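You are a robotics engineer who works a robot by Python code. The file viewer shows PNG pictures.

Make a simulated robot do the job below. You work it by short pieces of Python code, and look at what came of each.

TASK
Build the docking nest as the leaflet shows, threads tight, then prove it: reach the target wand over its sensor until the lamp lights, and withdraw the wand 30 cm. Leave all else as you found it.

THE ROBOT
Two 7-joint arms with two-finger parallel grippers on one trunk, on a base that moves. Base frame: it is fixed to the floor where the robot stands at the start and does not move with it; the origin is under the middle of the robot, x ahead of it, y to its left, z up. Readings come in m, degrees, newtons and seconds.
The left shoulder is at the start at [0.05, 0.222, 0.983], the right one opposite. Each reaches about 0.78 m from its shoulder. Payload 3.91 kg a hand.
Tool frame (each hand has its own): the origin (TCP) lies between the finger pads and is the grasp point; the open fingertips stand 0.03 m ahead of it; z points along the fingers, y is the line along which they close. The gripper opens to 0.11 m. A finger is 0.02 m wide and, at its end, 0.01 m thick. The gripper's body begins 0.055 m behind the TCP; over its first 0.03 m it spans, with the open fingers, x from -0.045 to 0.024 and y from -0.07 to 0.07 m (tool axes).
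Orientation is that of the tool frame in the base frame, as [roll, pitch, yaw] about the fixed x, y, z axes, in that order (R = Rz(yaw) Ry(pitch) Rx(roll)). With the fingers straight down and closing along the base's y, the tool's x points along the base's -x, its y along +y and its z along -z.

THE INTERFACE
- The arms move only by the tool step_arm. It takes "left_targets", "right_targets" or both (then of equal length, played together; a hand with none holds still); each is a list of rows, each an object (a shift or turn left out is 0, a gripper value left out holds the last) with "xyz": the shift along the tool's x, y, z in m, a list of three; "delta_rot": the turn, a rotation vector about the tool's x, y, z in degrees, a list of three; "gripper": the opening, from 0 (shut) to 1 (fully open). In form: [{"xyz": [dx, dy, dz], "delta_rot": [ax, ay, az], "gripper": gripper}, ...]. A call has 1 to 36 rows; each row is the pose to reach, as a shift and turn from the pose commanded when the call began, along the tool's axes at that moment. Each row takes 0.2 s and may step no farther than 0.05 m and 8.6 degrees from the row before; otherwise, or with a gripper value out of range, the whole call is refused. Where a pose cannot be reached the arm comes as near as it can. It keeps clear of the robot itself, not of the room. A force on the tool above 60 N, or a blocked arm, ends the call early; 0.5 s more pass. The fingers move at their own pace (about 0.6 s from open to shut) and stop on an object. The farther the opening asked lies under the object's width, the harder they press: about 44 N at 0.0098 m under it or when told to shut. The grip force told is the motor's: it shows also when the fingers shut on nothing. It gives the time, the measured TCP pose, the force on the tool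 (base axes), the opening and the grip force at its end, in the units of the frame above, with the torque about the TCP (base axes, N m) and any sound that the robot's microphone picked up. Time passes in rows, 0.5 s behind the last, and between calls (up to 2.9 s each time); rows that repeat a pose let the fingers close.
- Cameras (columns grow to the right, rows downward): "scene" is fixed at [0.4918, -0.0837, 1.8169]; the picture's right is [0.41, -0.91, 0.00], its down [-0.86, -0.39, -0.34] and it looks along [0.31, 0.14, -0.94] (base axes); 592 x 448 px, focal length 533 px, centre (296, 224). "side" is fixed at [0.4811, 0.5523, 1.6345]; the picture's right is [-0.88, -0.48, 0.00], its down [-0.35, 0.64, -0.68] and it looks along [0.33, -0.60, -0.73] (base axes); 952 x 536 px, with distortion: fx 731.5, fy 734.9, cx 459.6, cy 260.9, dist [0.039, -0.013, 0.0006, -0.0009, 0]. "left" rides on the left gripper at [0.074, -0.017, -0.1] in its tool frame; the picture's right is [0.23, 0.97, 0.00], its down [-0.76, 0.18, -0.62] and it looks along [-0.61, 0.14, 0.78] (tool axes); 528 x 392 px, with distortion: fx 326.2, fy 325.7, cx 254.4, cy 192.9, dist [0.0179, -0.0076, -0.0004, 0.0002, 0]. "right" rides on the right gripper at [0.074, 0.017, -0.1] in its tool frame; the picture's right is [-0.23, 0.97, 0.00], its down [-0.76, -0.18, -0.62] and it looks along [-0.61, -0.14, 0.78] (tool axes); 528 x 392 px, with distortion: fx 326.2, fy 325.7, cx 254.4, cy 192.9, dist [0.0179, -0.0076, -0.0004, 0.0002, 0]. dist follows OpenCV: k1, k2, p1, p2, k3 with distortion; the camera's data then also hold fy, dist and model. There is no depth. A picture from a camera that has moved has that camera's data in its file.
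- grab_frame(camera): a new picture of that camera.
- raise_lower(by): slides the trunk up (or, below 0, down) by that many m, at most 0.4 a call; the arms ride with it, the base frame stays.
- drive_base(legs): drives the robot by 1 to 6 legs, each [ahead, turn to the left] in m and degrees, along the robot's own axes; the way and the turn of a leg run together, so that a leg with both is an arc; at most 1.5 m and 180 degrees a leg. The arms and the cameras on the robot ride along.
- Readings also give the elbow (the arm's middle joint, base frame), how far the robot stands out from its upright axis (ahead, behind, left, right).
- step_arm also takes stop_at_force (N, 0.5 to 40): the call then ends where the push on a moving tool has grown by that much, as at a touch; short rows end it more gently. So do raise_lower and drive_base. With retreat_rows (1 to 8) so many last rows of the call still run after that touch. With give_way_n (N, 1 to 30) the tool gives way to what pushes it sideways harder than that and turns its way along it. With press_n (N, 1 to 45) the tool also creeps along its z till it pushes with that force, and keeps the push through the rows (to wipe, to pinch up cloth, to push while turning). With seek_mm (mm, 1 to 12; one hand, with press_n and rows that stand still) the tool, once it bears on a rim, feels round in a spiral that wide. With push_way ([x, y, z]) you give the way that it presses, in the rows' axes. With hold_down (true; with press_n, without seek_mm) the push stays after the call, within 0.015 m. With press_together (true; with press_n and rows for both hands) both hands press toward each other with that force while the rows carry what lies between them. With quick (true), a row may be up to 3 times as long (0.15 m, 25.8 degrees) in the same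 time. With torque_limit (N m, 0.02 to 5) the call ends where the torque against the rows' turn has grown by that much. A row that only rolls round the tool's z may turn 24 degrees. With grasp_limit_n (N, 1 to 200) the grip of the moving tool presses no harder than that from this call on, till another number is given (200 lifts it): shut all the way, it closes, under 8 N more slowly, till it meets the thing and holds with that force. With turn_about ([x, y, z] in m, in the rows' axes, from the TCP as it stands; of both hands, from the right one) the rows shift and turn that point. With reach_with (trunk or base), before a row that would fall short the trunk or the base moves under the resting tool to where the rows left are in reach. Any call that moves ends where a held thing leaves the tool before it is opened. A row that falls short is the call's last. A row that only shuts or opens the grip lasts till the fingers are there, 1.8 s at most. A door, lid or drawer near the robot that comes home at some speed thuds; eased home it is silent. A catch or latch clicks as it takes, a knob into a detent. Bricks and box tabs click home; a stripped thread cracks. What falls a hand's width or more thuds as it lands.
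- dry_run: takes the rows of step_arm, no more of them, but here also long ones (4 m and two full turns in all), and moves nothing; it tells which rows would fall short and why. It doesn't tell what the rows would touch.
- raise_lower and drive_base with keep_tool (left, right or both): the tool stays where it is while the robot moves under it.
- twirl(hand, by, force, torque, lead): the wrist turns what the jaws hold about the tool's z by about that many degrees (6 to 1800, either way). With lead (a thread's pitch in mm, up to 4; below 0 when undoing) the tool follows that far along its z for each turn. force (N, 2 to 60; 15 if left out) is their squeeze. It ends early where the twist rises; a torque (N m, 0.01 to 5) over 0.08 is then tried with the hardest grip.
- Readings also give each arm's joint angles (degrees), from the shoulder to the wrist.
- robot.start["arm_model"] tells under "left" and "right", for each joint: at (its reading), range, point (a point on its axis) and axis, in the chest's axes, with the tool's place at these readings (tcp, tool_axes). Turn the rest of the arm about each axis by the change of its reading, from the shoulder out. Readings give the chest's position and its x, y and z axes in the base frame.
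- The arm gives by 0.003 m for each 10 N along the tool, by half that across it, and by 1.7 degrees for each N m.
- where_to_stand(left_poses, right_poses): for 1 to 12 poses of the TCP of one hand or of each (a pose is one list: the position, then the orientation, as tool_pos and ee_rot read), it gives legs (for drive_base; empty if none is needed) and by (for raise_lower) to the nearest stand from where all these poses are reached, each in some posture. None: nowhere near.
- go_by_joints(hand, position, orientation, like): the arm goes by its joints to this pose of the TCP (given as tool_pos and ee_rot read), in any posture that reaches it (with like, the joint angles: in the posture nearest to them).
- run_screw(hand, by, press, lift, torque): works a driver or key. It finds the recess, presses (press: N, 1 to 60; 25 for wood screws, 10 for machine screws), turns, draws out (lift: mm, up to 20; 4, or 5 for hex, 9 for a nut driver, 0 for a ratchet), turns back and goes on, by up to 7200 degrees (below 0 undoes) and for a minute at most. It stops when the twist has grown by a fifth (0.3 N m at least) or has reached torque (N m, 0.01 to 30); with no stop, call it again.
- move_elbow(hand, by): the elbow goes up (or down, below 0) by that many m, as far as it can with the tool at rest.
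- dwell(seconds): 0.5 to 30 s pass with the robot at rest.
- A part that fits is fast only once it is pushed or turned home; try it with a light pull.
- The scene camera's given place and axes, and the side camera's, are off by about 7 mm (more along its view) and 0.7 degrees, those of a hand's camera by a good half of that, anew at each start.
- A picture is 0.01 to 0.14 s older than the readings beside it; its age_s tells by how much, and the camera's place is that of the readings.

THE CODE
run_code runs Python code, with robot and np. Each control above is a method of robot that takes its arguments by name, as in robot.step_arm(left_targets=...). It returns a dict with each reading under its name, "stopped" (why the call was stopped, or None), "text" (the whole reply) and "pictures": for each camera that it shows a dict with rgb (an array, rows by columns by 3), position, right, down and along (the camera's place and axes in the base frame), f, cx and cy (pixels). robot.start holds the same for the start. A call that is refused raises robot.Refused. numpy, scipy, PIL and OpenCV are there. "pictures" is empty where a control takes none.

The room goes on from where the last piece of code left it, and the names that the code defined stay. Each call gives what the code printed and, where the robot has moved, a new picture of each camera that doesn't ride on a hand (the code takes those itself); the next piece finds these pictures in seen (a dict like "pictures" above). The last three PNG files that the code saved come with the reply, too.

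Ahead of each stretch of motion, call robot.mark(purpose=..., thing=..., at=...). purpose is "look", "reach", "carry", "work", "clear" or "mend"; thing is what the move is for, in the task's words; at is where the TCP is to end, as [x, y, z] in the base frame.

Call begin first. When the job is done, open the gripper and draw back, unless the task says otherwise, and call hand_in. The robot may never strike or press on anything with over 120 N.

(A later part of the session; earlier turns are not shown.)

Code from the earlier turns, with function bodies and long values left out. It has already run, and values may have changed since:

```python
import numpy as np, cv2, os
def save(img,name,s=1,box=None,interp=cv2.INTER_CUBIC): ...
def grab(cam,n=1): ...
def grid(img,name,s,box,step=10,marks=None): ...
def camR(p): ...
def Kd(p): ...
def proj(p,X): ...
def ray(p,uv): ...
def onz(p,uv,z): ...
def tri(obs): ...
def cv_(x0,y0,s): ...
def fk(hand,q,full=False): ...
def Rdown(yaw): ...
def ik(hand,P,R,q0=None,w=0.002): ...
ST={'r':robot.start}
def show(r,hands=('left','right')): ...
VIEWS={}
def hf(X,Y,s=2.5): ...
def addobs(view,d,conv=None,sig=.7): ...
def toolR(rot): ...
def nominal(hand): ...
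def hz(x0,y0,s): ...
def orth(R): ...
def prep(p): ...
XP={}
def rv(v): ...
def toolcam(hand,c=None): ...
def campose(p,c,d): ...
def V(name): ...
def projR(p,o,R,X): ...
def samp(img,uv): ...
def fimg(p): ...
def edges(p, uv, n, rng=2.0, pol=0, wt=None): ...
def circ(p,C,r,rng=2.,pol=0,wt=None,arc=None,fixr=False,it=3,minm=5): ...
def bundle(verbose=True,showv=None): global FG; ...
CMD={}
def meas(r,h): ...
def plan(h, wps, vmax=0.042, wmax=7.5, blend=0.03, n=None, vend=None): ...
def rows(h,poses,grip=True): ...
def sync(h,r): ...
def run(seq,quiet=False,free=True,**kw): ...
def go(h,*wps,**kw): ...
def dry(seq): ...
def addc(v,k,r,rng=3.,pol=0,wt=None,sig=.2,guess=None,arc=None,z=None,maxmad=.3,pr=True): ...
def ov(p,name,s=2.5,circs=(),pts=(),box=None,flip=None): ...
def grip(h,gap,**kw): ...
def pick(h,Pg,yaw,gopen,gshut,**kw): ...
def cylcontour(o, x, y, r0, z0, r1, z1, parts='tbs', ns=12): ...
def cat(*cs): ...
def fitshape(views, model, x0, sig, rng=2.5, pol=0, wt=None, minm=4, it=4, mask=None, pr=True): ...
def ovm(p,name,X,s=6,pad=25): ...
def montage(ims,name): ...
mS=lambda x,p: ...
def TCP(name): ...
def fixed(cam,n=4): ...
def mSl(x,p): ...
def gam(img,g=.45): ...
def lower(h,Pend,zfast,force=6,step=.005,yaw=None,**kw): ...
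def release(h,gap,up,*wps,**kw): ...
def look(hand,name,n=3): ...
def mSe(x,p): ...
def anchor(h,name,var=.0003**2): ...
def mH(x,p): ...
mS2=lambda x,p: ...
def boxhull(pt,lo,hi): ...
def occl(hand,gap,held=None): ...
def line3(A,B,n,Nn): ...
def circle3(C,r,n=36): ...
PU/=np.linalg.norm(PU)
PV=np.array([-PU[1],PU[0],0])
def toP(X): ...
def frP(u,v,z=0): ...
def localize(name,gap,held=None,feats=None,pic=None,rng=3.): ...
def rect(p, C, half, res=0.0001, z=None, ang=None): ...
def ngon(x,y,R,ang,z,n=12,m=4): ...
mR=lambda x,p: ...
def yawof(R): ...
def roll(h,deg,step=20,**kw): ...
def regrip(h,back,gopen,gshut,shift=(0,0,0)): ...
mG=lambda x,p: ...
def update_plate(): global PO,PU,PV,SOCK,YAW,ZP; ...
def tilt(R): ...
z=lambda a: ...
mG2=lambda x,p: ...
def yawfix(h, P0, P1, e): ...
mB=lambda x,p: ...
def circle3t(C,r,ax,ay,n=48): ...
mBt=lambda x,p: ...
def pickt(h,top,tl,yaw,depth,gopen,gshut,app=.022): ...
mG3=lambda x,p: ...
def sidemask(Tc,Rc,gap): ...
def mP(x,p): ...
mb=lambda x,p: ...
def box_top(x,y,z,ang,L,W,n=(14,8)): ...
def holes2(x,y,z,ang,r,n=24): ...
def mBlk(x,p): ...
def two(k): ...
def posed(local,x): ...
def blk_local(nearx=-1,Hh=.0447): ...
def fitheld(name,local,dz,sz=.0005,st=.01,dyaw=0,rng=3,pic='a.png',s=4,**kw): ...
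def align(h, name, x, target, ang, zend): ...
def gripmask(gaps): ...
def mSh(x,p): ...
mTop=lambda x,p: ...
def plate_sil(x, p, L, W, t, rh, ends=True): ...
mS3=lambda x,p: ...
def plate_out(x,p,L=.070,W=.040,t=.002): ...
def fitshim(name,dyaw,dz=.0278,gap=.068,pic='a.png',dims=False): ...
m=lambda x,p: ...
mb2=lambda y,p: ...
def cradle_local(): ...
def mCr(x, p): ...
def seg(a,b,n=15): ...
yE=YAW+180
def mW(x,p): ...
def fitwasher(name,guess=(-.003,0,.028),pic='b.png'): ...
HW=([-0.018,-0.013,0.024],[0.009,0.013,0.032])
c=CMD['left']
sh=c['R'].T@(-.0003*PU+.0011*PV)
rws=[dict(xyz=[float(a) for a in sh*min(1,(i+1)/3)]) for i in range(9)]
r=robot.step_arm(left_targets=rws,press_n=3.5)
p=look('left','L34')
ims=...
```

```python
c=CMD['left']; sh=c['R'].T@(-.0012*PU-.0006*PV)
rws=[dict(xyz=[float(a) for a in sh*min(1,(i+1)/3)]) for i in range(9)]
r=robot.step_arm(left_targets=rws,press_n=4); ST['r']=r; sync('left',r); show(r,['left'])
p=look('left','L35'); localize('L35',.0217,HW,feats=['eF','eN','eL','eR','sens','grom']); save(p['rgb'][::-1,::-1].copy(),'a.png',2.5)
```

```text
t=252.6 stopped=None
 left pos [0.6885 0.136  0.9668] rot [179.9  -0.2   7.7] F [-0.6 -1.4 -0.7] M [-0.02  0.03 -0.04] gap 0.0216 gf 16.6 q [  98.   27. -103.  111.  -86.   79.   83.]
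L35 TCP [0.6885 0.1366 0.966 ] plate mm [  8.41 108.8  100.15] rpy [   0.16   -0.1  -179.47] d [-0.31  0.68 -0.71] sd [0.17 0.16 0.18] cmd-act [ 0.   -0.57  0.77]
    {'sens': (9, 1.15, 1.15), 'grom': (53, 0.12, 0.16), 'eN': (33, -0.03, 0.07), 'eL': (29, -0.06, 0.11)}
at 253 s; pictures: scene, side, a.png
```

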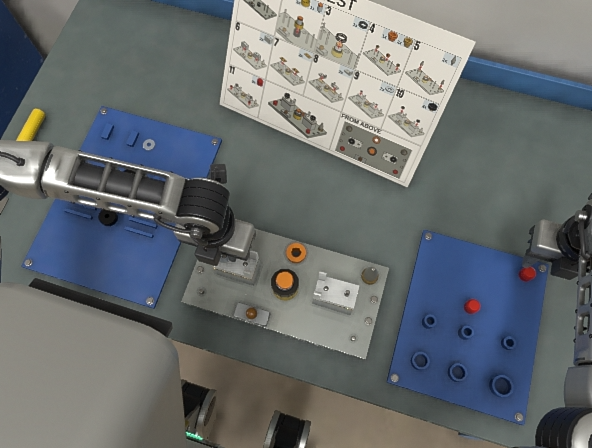

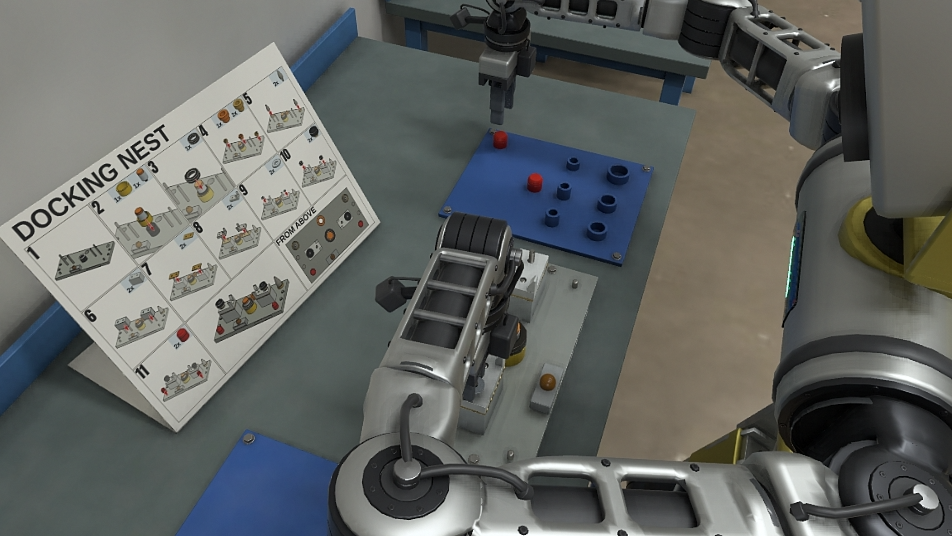

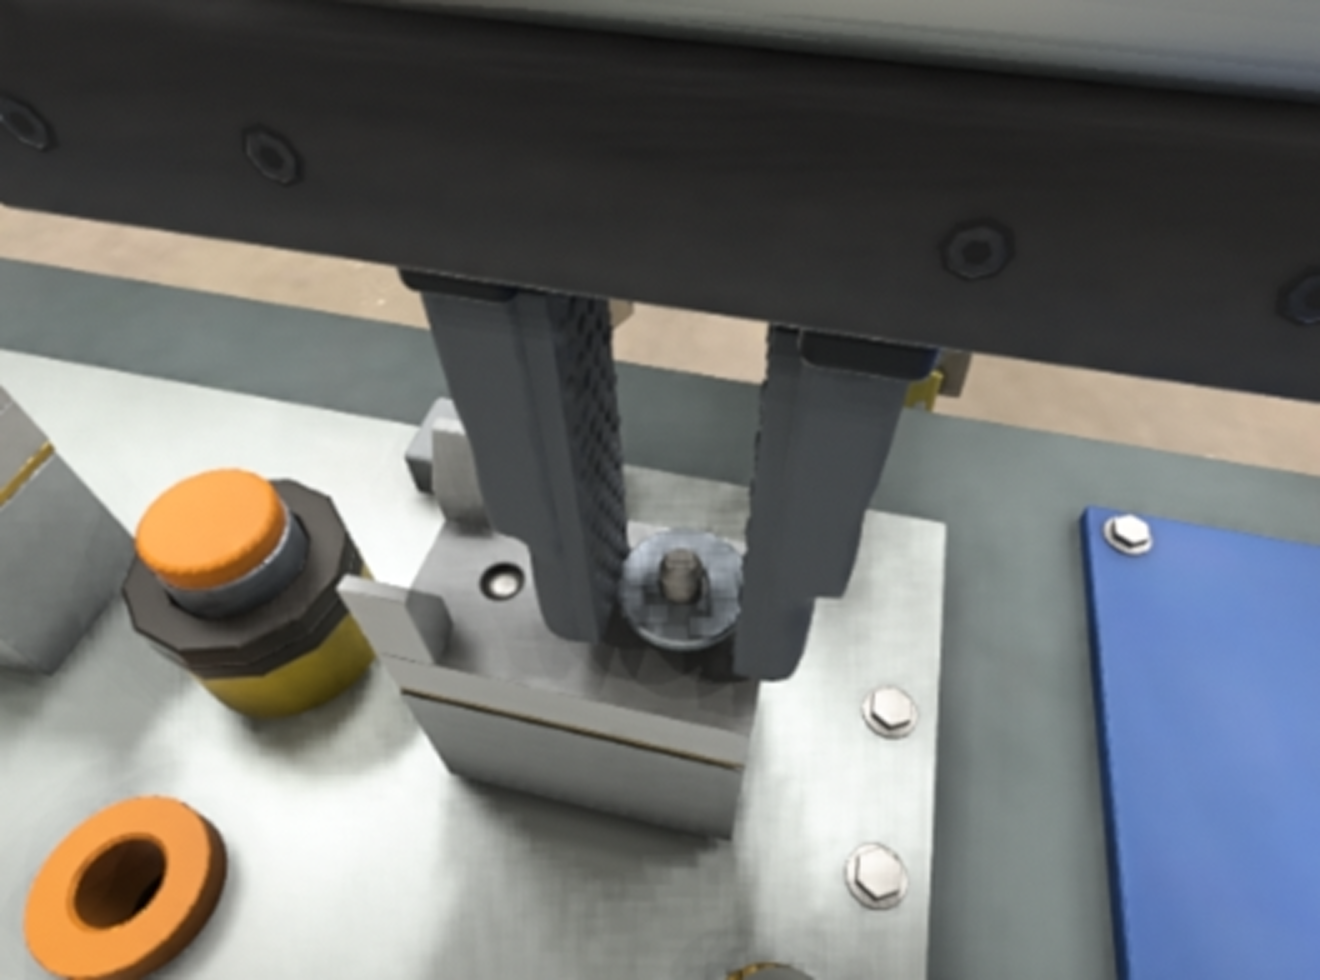

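```python
tg=CMD['left']['P'].copy()-.0002*PV; tg[2]=.9535
r=lower('left',tg,1.1,force=4,step=.003)
p=look('left','L36'); localize('L36',.0217,HW,feats=['eF','eN','eL','eR','sens','grom']); save(p['rgb'][::-1,::-1].copy(),'a.png',2.5)
```

```text
left rows 5 err mm [0.5 0.4 3.8] deg [0.1  0.01 0.  ]
t=254.3 stopped=stopped in row 5 (left hand): the force on the tool changed by as much as was asked; the commanded pose now lies on the row's line, as far along as the tool got
 left pos [0.689  0.1362 0.9573] rot [-180.    -0.2    7.7] F [-0.2  1.   1.4] M [ 0.03 -0.02  0.  ] gap 0.0216 gf 16.6 q [  97.   27. -104.  111.  -88.   78.   83.]
  >> left joints allow a turn about the tool's z of: [250.0, -90.0] | stopped in row 5 (left hand): the force on the tool changed by as much as was asked; the commanded pose now lies on the row's line, as far along as the tool got
L36 TCP [0.6886 0.1364 0.9566] plate mm [  8.47 108.59  90.77] rpy [   0.2     0.03 -179.48] d [-0.35 -0.23 -1.  ] sd [0.16 0.15 0.18] cmd-act [-0.05 -0.56  0.65]
    {'sens': (9, 0.69, 0.81), 'grom': (47, 0.11, 0.18), 'eN': (32, 0.02, 0.1), 'eL': (29, -0.14, 0.14)}
at 254 s; pictures: scene, side, a.png
```

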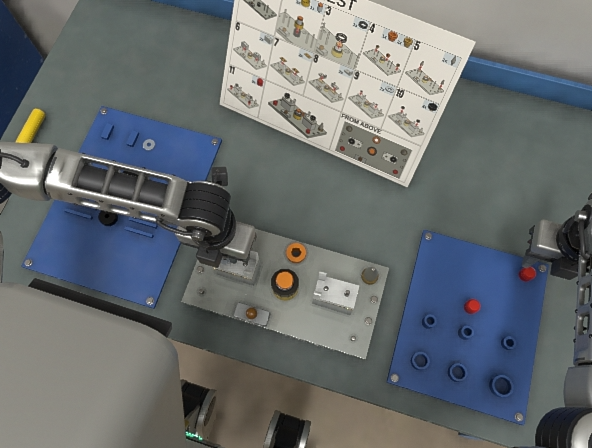

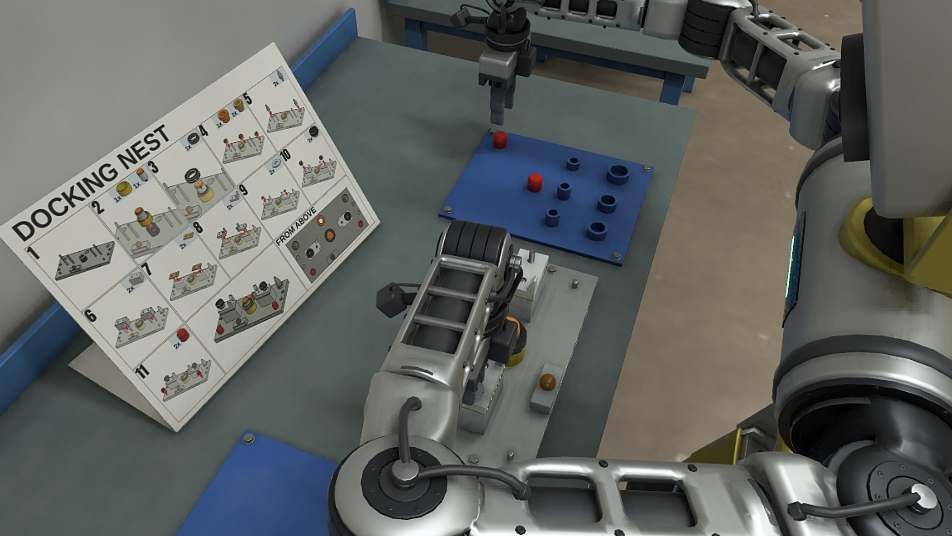

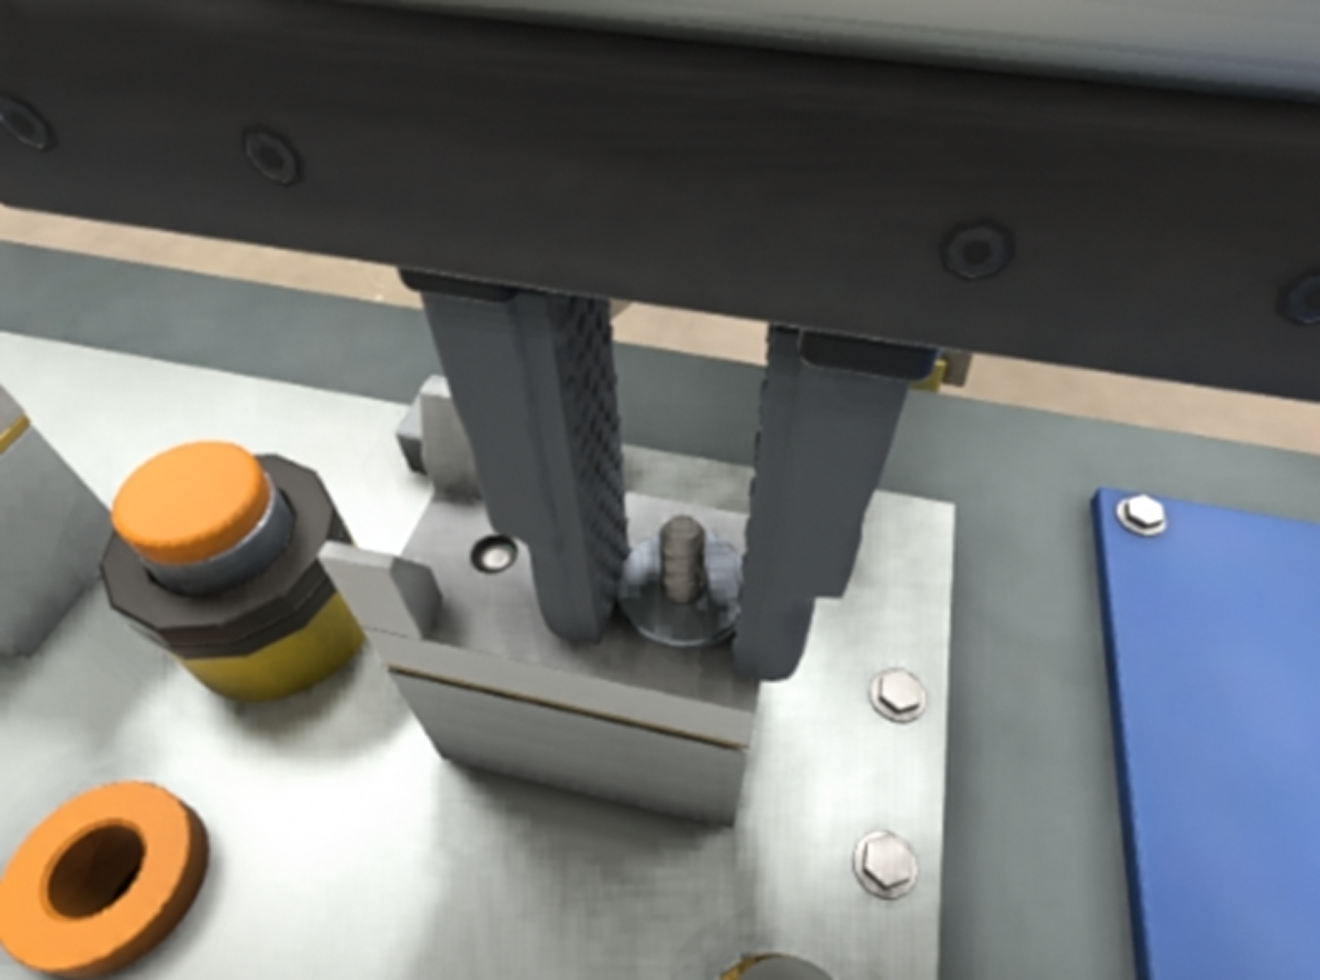

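```python
w=XP['wA']
print('pad corners',onz(V('L25'),np.array([hf(825,655),hf(885,665),hf(900,550)]),.867))
robot.mark(purpose='reach',thing='washer',at=[float(w[0]),float(w[1]),.888])
r=release('left',.031,.036,([.72,.20,.995],yE),([w[0]-.015,w[1]-.025,.95],yE),([w[0],w[1],.904],yE),vmax=.04)
p=look('left','L37'); v=V('L37')
xw=fitshape([v],mW,np.r_[w[:2],.8605,.012,.0045],[.003,.003,.0005,.0002,.0002],rng=4)
ovm(v,'b.png',mW(xw,v)[0],8); save(p['rgb'][::-1,::-1].copy(),'a.png',2.5); print(TCP('L37')[0],CMD['left']['P'])
```

```text
pad corners [[0.825  0.4391 0.867 ]
 [0.8281 0.4254 0.867 ]
 [0.862  0.43   0.867 ]]
left rows 13 err mm [2.6 0.2 0.4] deg [ 0.02 -0.2  -0.1 ]
t=257.5 stopped=None
 left pos [0.8492 0.3997 0.9044] rot [-180.    -0.2    7.1] F [-0.9  0.1 -1.1] M [-0.01  0.04 -0.05] gap 0.0305 gf 0.0 q [  88.   37. -104.   58.  -83.   76.   20.]
  >> left joints allow a turn about the tool's z of: [190.0, -150.0]
fit [847.31 399.45 860.42  11.87   4.45] sd [0.25 0.1  0.5  0.05 0.04] | mad [(0.08, 60)]
[0.8488 0.4001 0.9047] [0.8473 0.3995 0.9041]
at 258 s; pictures: scene, side, b.png, a.png
```

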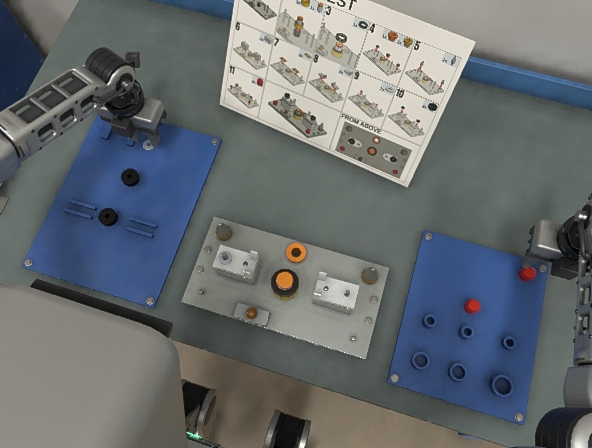

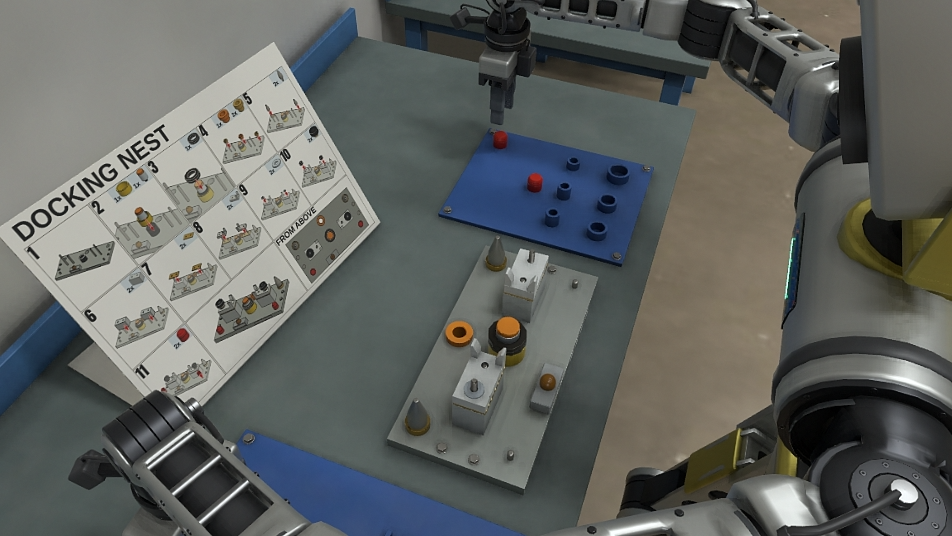

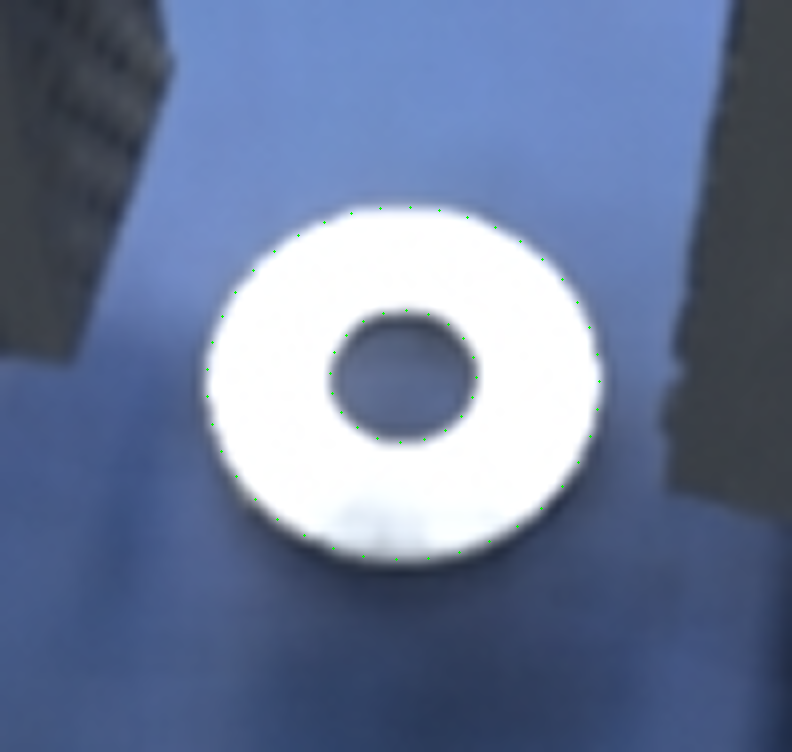

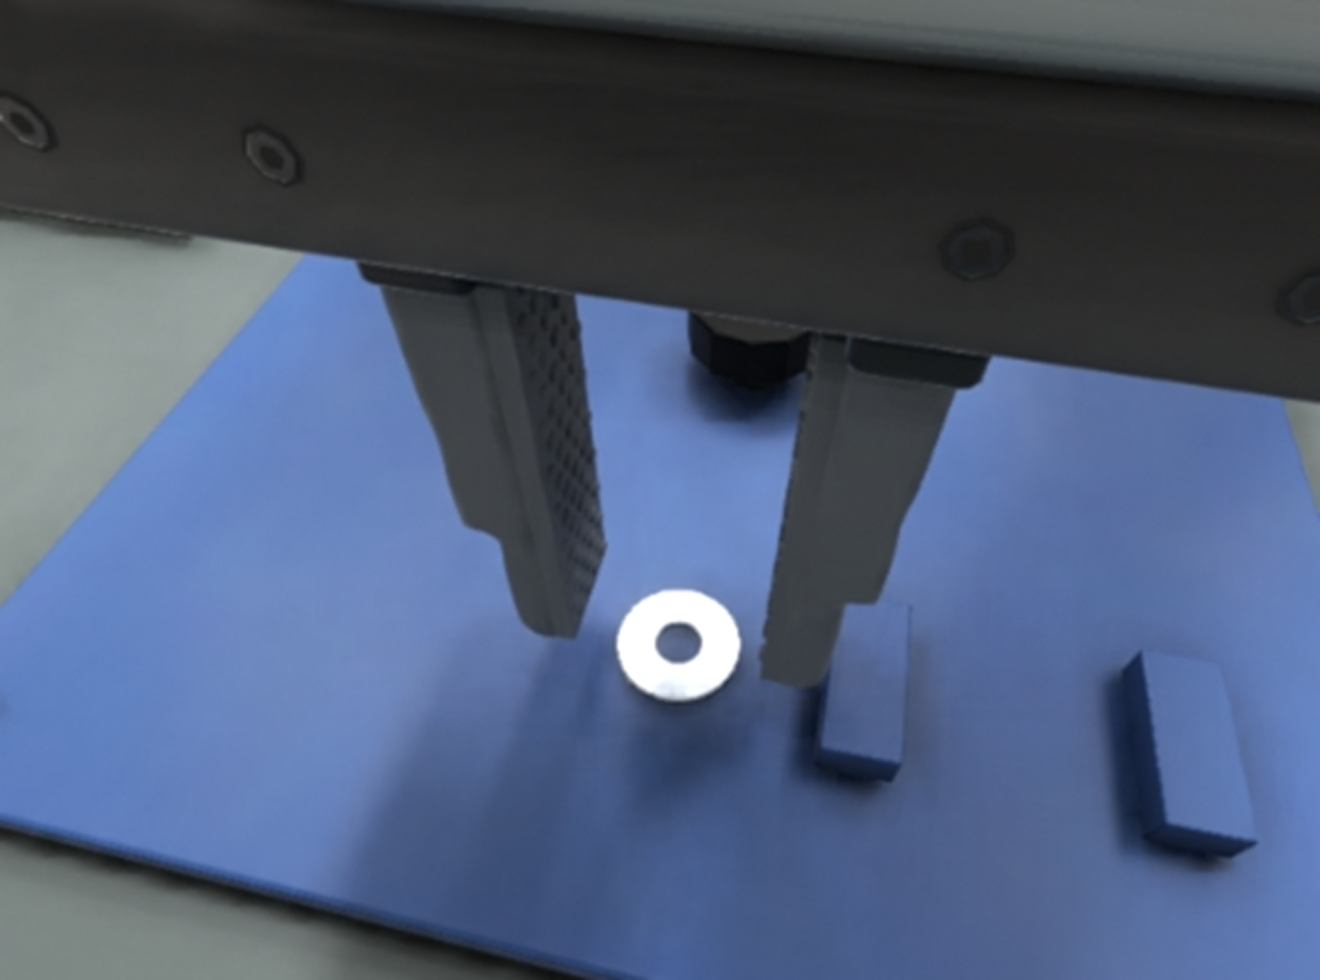

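```python
for z in (.866,.868,.870):
    Q=onz(v,np.array([hf(818,748),hf(901,765),hf(912,605),hf(845,603)]),z); print(z,np.round([[ (q-xw[:3])@PU,(q-xw[:3])@PV] for q in Q],4).tolist())
print(np.round((onz(v,np.array([hf(815,765),hf(893,782)]),.858)-xw[:3])@np.c_[PU,PV],4))
Q=onz(V('L25'),np.array([hf(825,655),hf(885,665),hf(900,550)]),.868);print(np.round((Q-xw[:3])@np.c_[PU,PV],4))
ov(v,'a.png',7,box=(230,215,380,325))
```

```text
0.866 [[0.0173, 0.0283], [0.0171, 0.0423], [-0.0149, 0.0426], [-0.0124, 0.03]]
0.868 [[0.0181, 0.0282], [0.0179, 0.0419], [-0.0135, 0.0422], [-0.0112, 0.0298]]
0.87 [[0.0189, 0.028], [0.0187, 0.0415], [-0.0122, 0.0418], [-0.0099, 0.0296]]
[[0.0171 0.0288]
 [0.0171 0.0426]]
[[-0.0177  0.0421]
 [-0.0163  0.0282]
 [ 0.0177  0.0286]]
at 258 s; pictures: a.png
```

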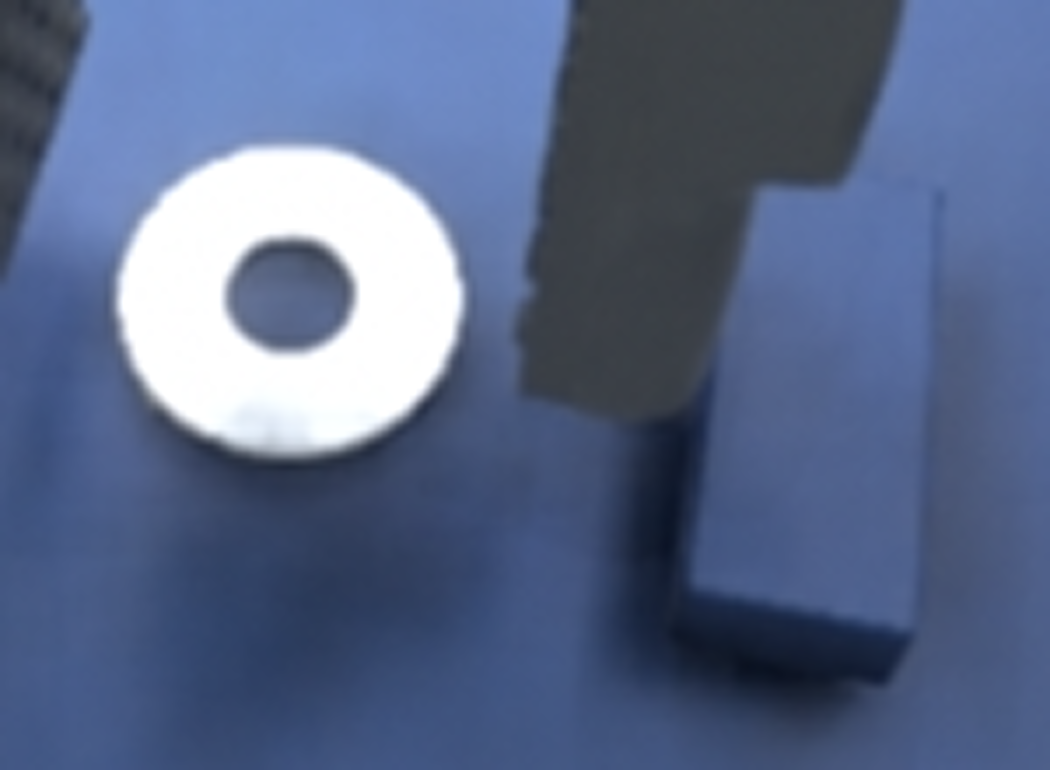

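```python
anchor('left','L37'); tg=xw[:3]-.0007*PV-.0005*PU
r=lower('left',[tg[0],tg[1],.8845],1.1,force=2.5,step=.003,yaw=yE)
c=CMD['left']
if r['left_tool_pos'][2]<.8905:
    r=run({'left':[(c['P'].copy(),c['R'],.0175/.11)]})
p=look('left','L38'); xw2=fitwasher('L38',(-.001,0,.028))
```

```text
left rows 7 err mm [-0.4 -0.8  3.1] deg [ 0.14 -0.29 -0.1 ]
t=259.6 stopped=stopped in row 7 (left hand): the force on the tool changed by as much as was asked; the commanded pose now lies on the row's line, as far along as the tool got
 left pos [0.8465 0.3979 0.8876] rot [-179.9   -0.3    7.1] F [-0.5 -0.5  0.2] M [0.03 0.   0.04] gap 0.0305 gf 0.2 q [  86.   37. -104.   58.  -84.   74.   21.]
  >> left joints allow a turn about the tool's z of: [190.0, -150.0] | stopped in row 7 (left hand): the force on the tool changed by as much as was asked; the commanded pose now lies on the row's line, as far along as the tool got
left rows 1 err mm [-0.4 -0.7  0. ] deg [ 0.14 -0.29 -0.1 ]
t=260.1 stopped=None
 left pos [0.8465 0.398  0.8876] rot [-179.9   -0.3    7.1] F [-0.2  0.5  0.3] M [0.04 0.   0.01] gap 0.0230 gf 22.7 q [  86.   37. -104.   58.  -84.   74.   21.]
  >> left joints allow a turn about the tool's z of: [190.0, -150.0]
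fit [846.89 398.08 859.92  12.08   4.5   -3.49   2.69] sd [ 0.33  0.12  0.59  0.09  0.04 10.97 13.58] | mad [(0.12, 48)]
  washer plate mm [198.34 348.39  -5.96] in hand [ 0.81  0.15 27.83] tilt [-0.2   0.15]
at 260 s; pictures: scene, side, b.png
```

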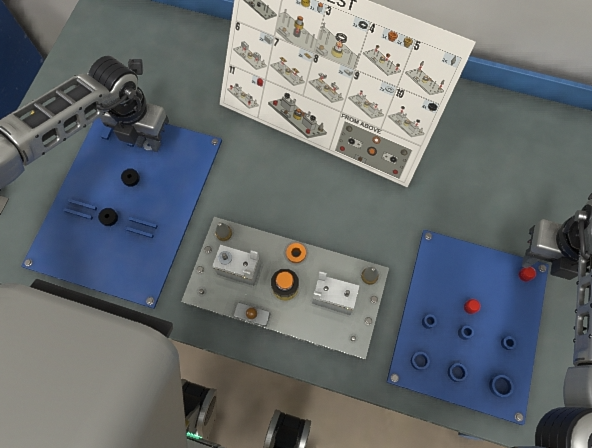

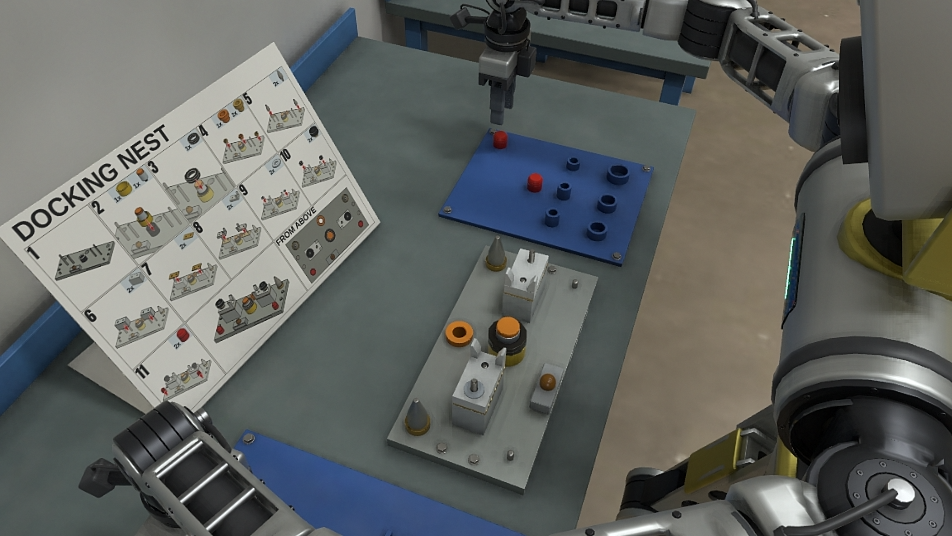

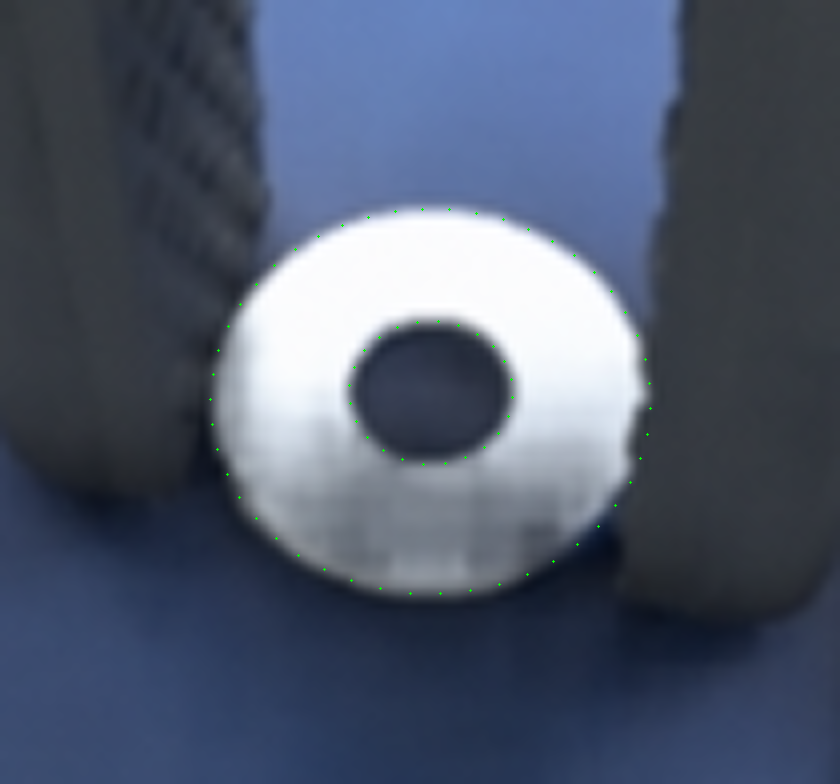

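```python
tgt=frP(.0037,-.1078); P0=CMD['left']['P'].copy()
robot.mark(purpose='carry',thing='washer',at=[float(tgt[0]),float(tgt[1]),.957])
r=go('left',(P0+[0,0,.04],yE),([.79,.27,.995],yE),([.735,.05,1.005],yE),([tgt[0],tgt[1]+.012,1.0],yE),([tgt[0],tgt[1],.982],yE),vmax=.038)
HW=([-0.012,-0.013,0.024],[0.014,0.013,0.032])
p=look('left','L39'); localize('L39',.023,HW,feats=['eF','eN','eL','eR','sens','grom'],pic='a.png')
v=V('L39'); T,Rr=TCP('L39'); Wc=T+Rr@np.array([.00127,.00005,.027]); print(toP(Wc)*1e3)
X=np.vstack([circle3(frP(.00508,-.108,.0805),.0025,20)[0],circle3(frP(.00508,-.108,.061),.0044,30)[0],circle3(frP(.0051,-.072,.060),.0025,16)[0],circle3(Wc,.0045,24)[0]])
ovm(v,'b.png',X,9,pad=12)
```

```text
left rows 17 err mm [ 0.4 -0.2  0.3] deg [-0.22  0.17 -0.1 ]
t=264.0 stopped=None
 left pos [ 0.7114 -0.0791  0.9823] rot [179.8   0.2   7.1] F [-0.7 -0.2 -0.5] M [ 0.   -0.02 -0.04] gap 0.0230 gf 22.8 q [ 97. -14. -98.  73. -81.  83.  86.]
  >> left joints allow a turn about the tool's z of: [250.0, -90.0]
L39 TCP [ 0.7107 -0.0792  0.9821] plate mm [   3.4  -108.    116.19] rpy [  0.38   0.28 179.87] d [-0.18 -0.42 -1.03] sd [0.23 0.18 0.19] cmd-act [0.39 0.18 0.01]
    {'sens': (30, -0.28, 0.31), 'eN': (18, 0.8, 0.8), 'eR': (25, -0.12, 0.12)}
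[   4.5466 -108.1195   89.1839]
at 264 s; pictures: scene, side, a.png, b.png
```

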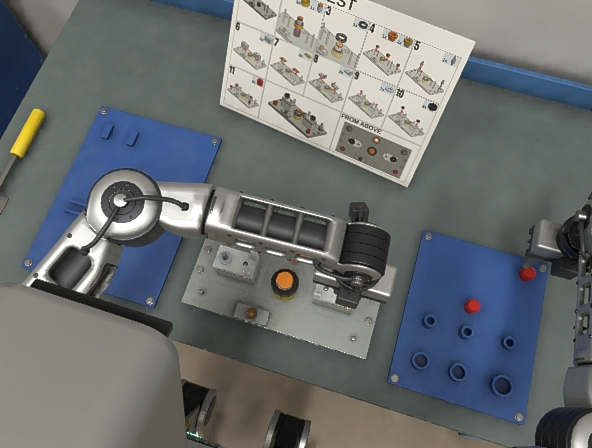

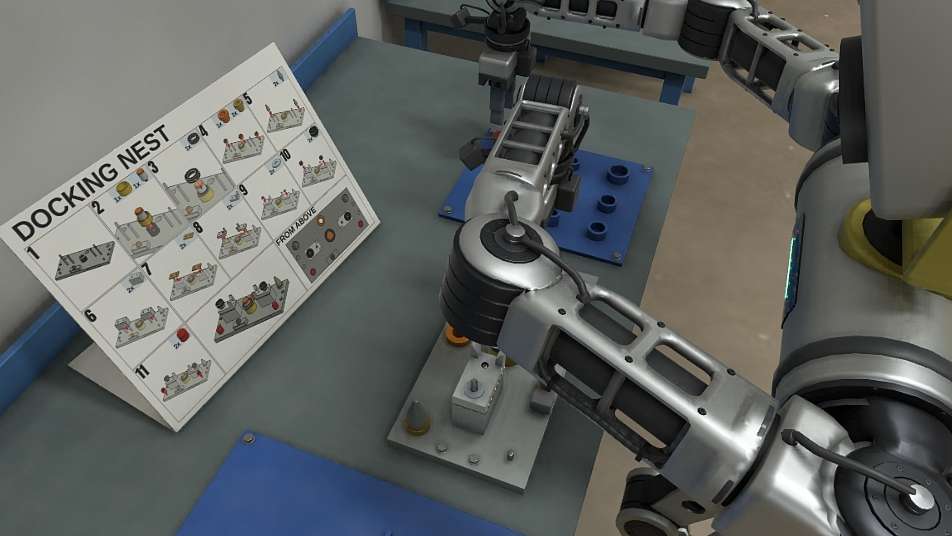

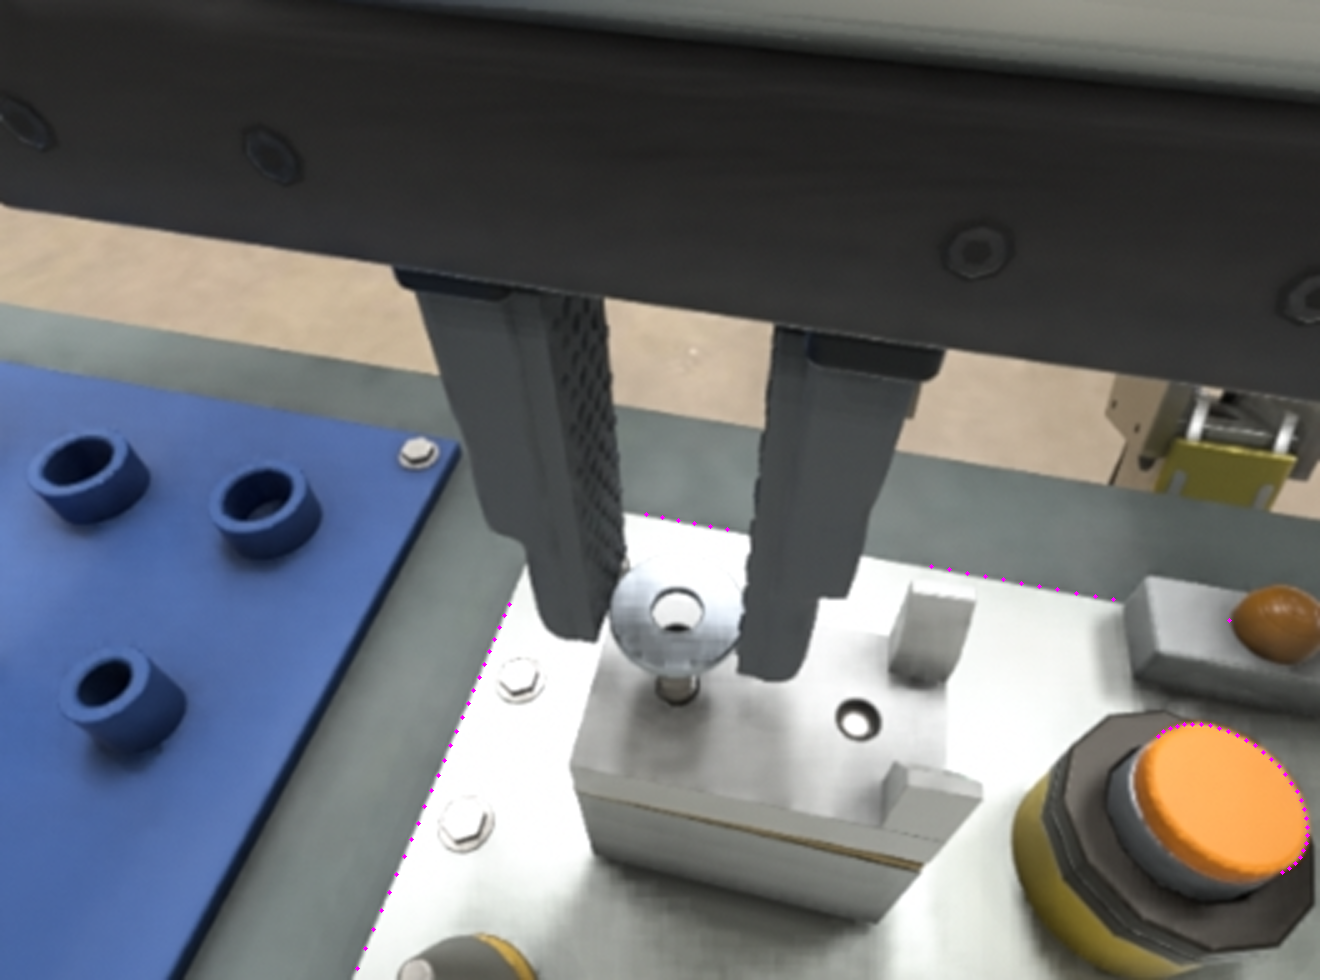

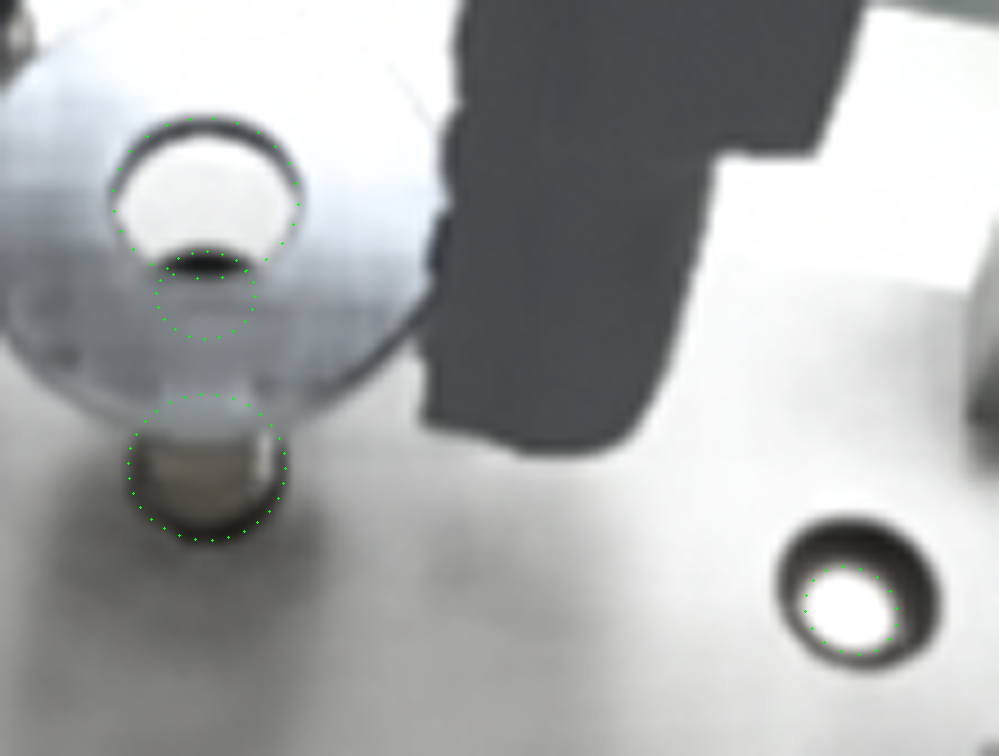

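```python
tg=CMD['left']['P'].copy()+.0005*PU+.0001*PV; tg[2]=.9535
r=lower('left',tg,1.1,force=4.5,step=.003)
p=look('left','L40'); localize('L40',.023,HW,feats=['eF','eN','eL','eR','sens','grom']); ov(V('L40'),'a.png',8,box=(210,190,340,290))
```

```text
left rows 10 err mm [ 0.8 -1.3  5.4] deg [-0.11  0.09 -0.05]
t=266.7 stopped=stopped in row 10 (left hand): the force on the tool changed by as much as was asked; the commanded pose now lies on the row's line, as far along as the tool got
 left pos [ 0.7124 -0.0801  0.9589] rot [179.8   0.2   7.1] F [ 0.6 -0.3  0.3] M [ 0.01 -0.01  0.02] gap 0.0230 gf 23.0 q [  94.  -14. -100.   72.  -82.   80.   86.]
  >> left joints allow a turn about the tool's z of: [250.0, -90.0] | stopped in row 10 (left hand): the force on the tool changed by as much as was asked; the commanded pose now lies on the row's line, as far along as the tool got
L40 TCP [ 0.7115 -0.078   0.9582] plate mm [   4.32 -106.96   92.35] rpy [  0.3    0.23 179.91] d [-0.11  1.11 -0.63] sd [0.32 0.25 0.42] cmd-act [ 0.09 -0.8   0.67]
    {'sens': (5, -0.18, 0.66), 'eN': (14, 0.0, 0.06), 'eR': (23, -0.1, 0.11)}
at 267 s; pictures: scene, side, a.png
```

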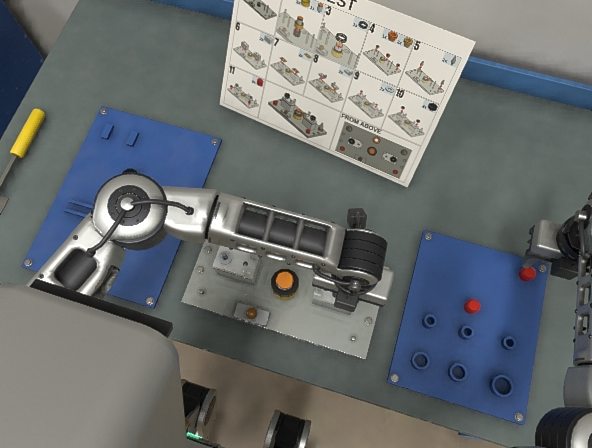

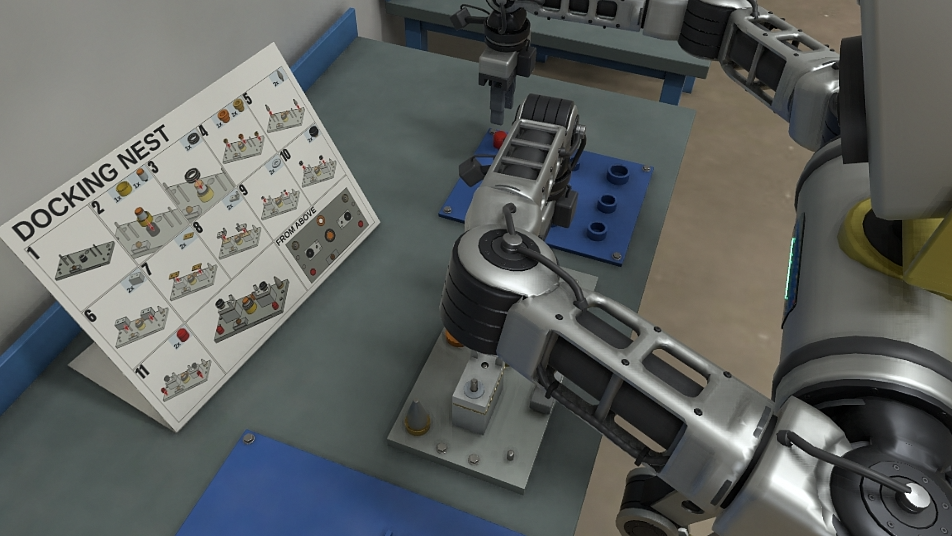

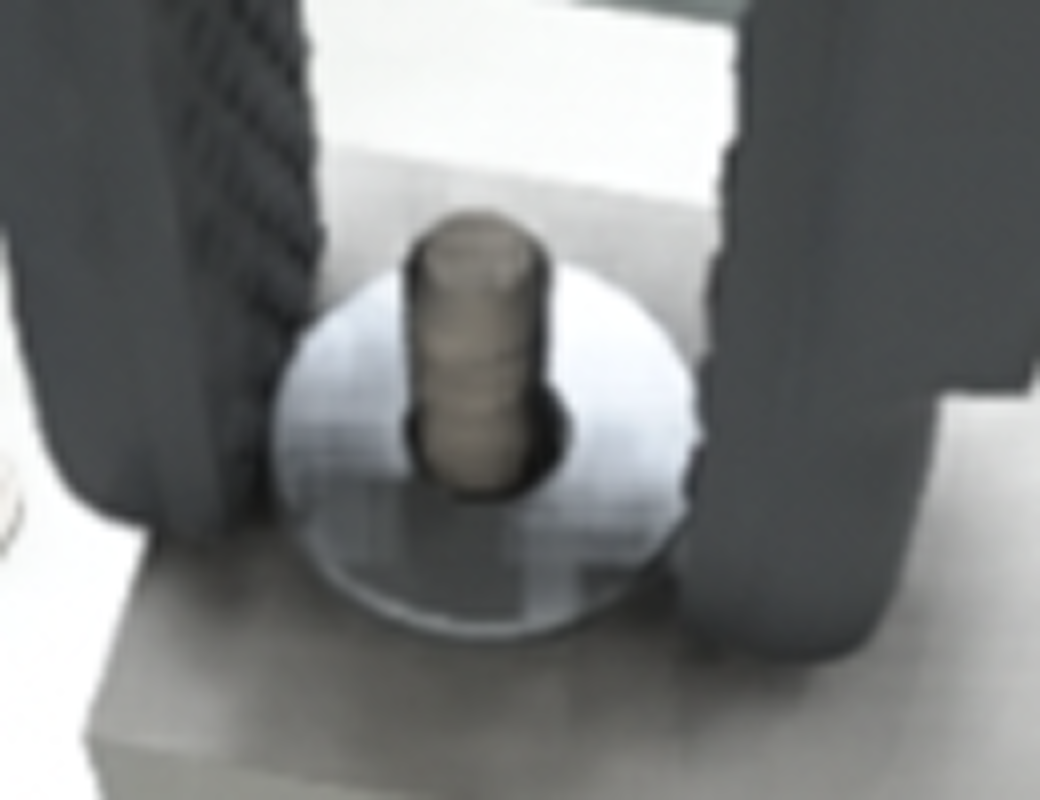

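```python
for nm in VIEWS:
    if VIEWS[nm]['hand']!='left': continue
    v=V(nm); s=''
    for k in ['nutA','nutB']:
        uv=proj(v,XP[k])[0]; d=np.linalg.norm(XP[k]-v['position'])
        if 15<uv[0]<512 and 10<uv[1]<260 and (XP[k]-v['position'])@v['along']>0 and d<.3: s+=' %s %s d=%.3f'%(k,np.round(uv),d)
    if s: print(nm,s)
def nutcrop(nm,k,s=6):
    v=V(nm); X=np.vstack([circle3(XP[k],.019)[0],circle3(XP[k]-[0,0,.022],.019)[0]]); uv=np.array([527,391])-proj(v,X)
    b=[max(0,int(uv[:,0].min())-6),max(0,int(uv[:,1].min())-6),min(528,int(uv[:,0].max())+6),min(392,int(uv[:,1].max())+6)]
    return cv2.resize(gam(np.ascontiguousarray(v['rgb'][::-1,::-1][b[1]:b[3],b[0]:b[2]]),.5),None,fx=s,fy=s,interpolation=cv2.INTER_CUBIC)
montage([nutcrop('L29','nutB',5),nutcrop('L30','nutB',5)],'a.png'); print(XP['nutA'],XP['nutB'])
```

```text
L7  nutB [436.  65.] d=0.209
L10  nutA [424. 121.] d=0.186
L11  nutA [458. 152.] d=0.162
L12  nutA [459. 151.] d=0.162
L19  nutA [116. 152.] d=0.210
L26  nutB [55. 20.] d=0.126
L29  nutB [479. 156.] d=0.171
L30  nutB [497. 179.] d=0.160
[0.6767 0.3861 0.8813] [0.7646 0.3895 0.8813]
at 267 s; pictures: a.png
```

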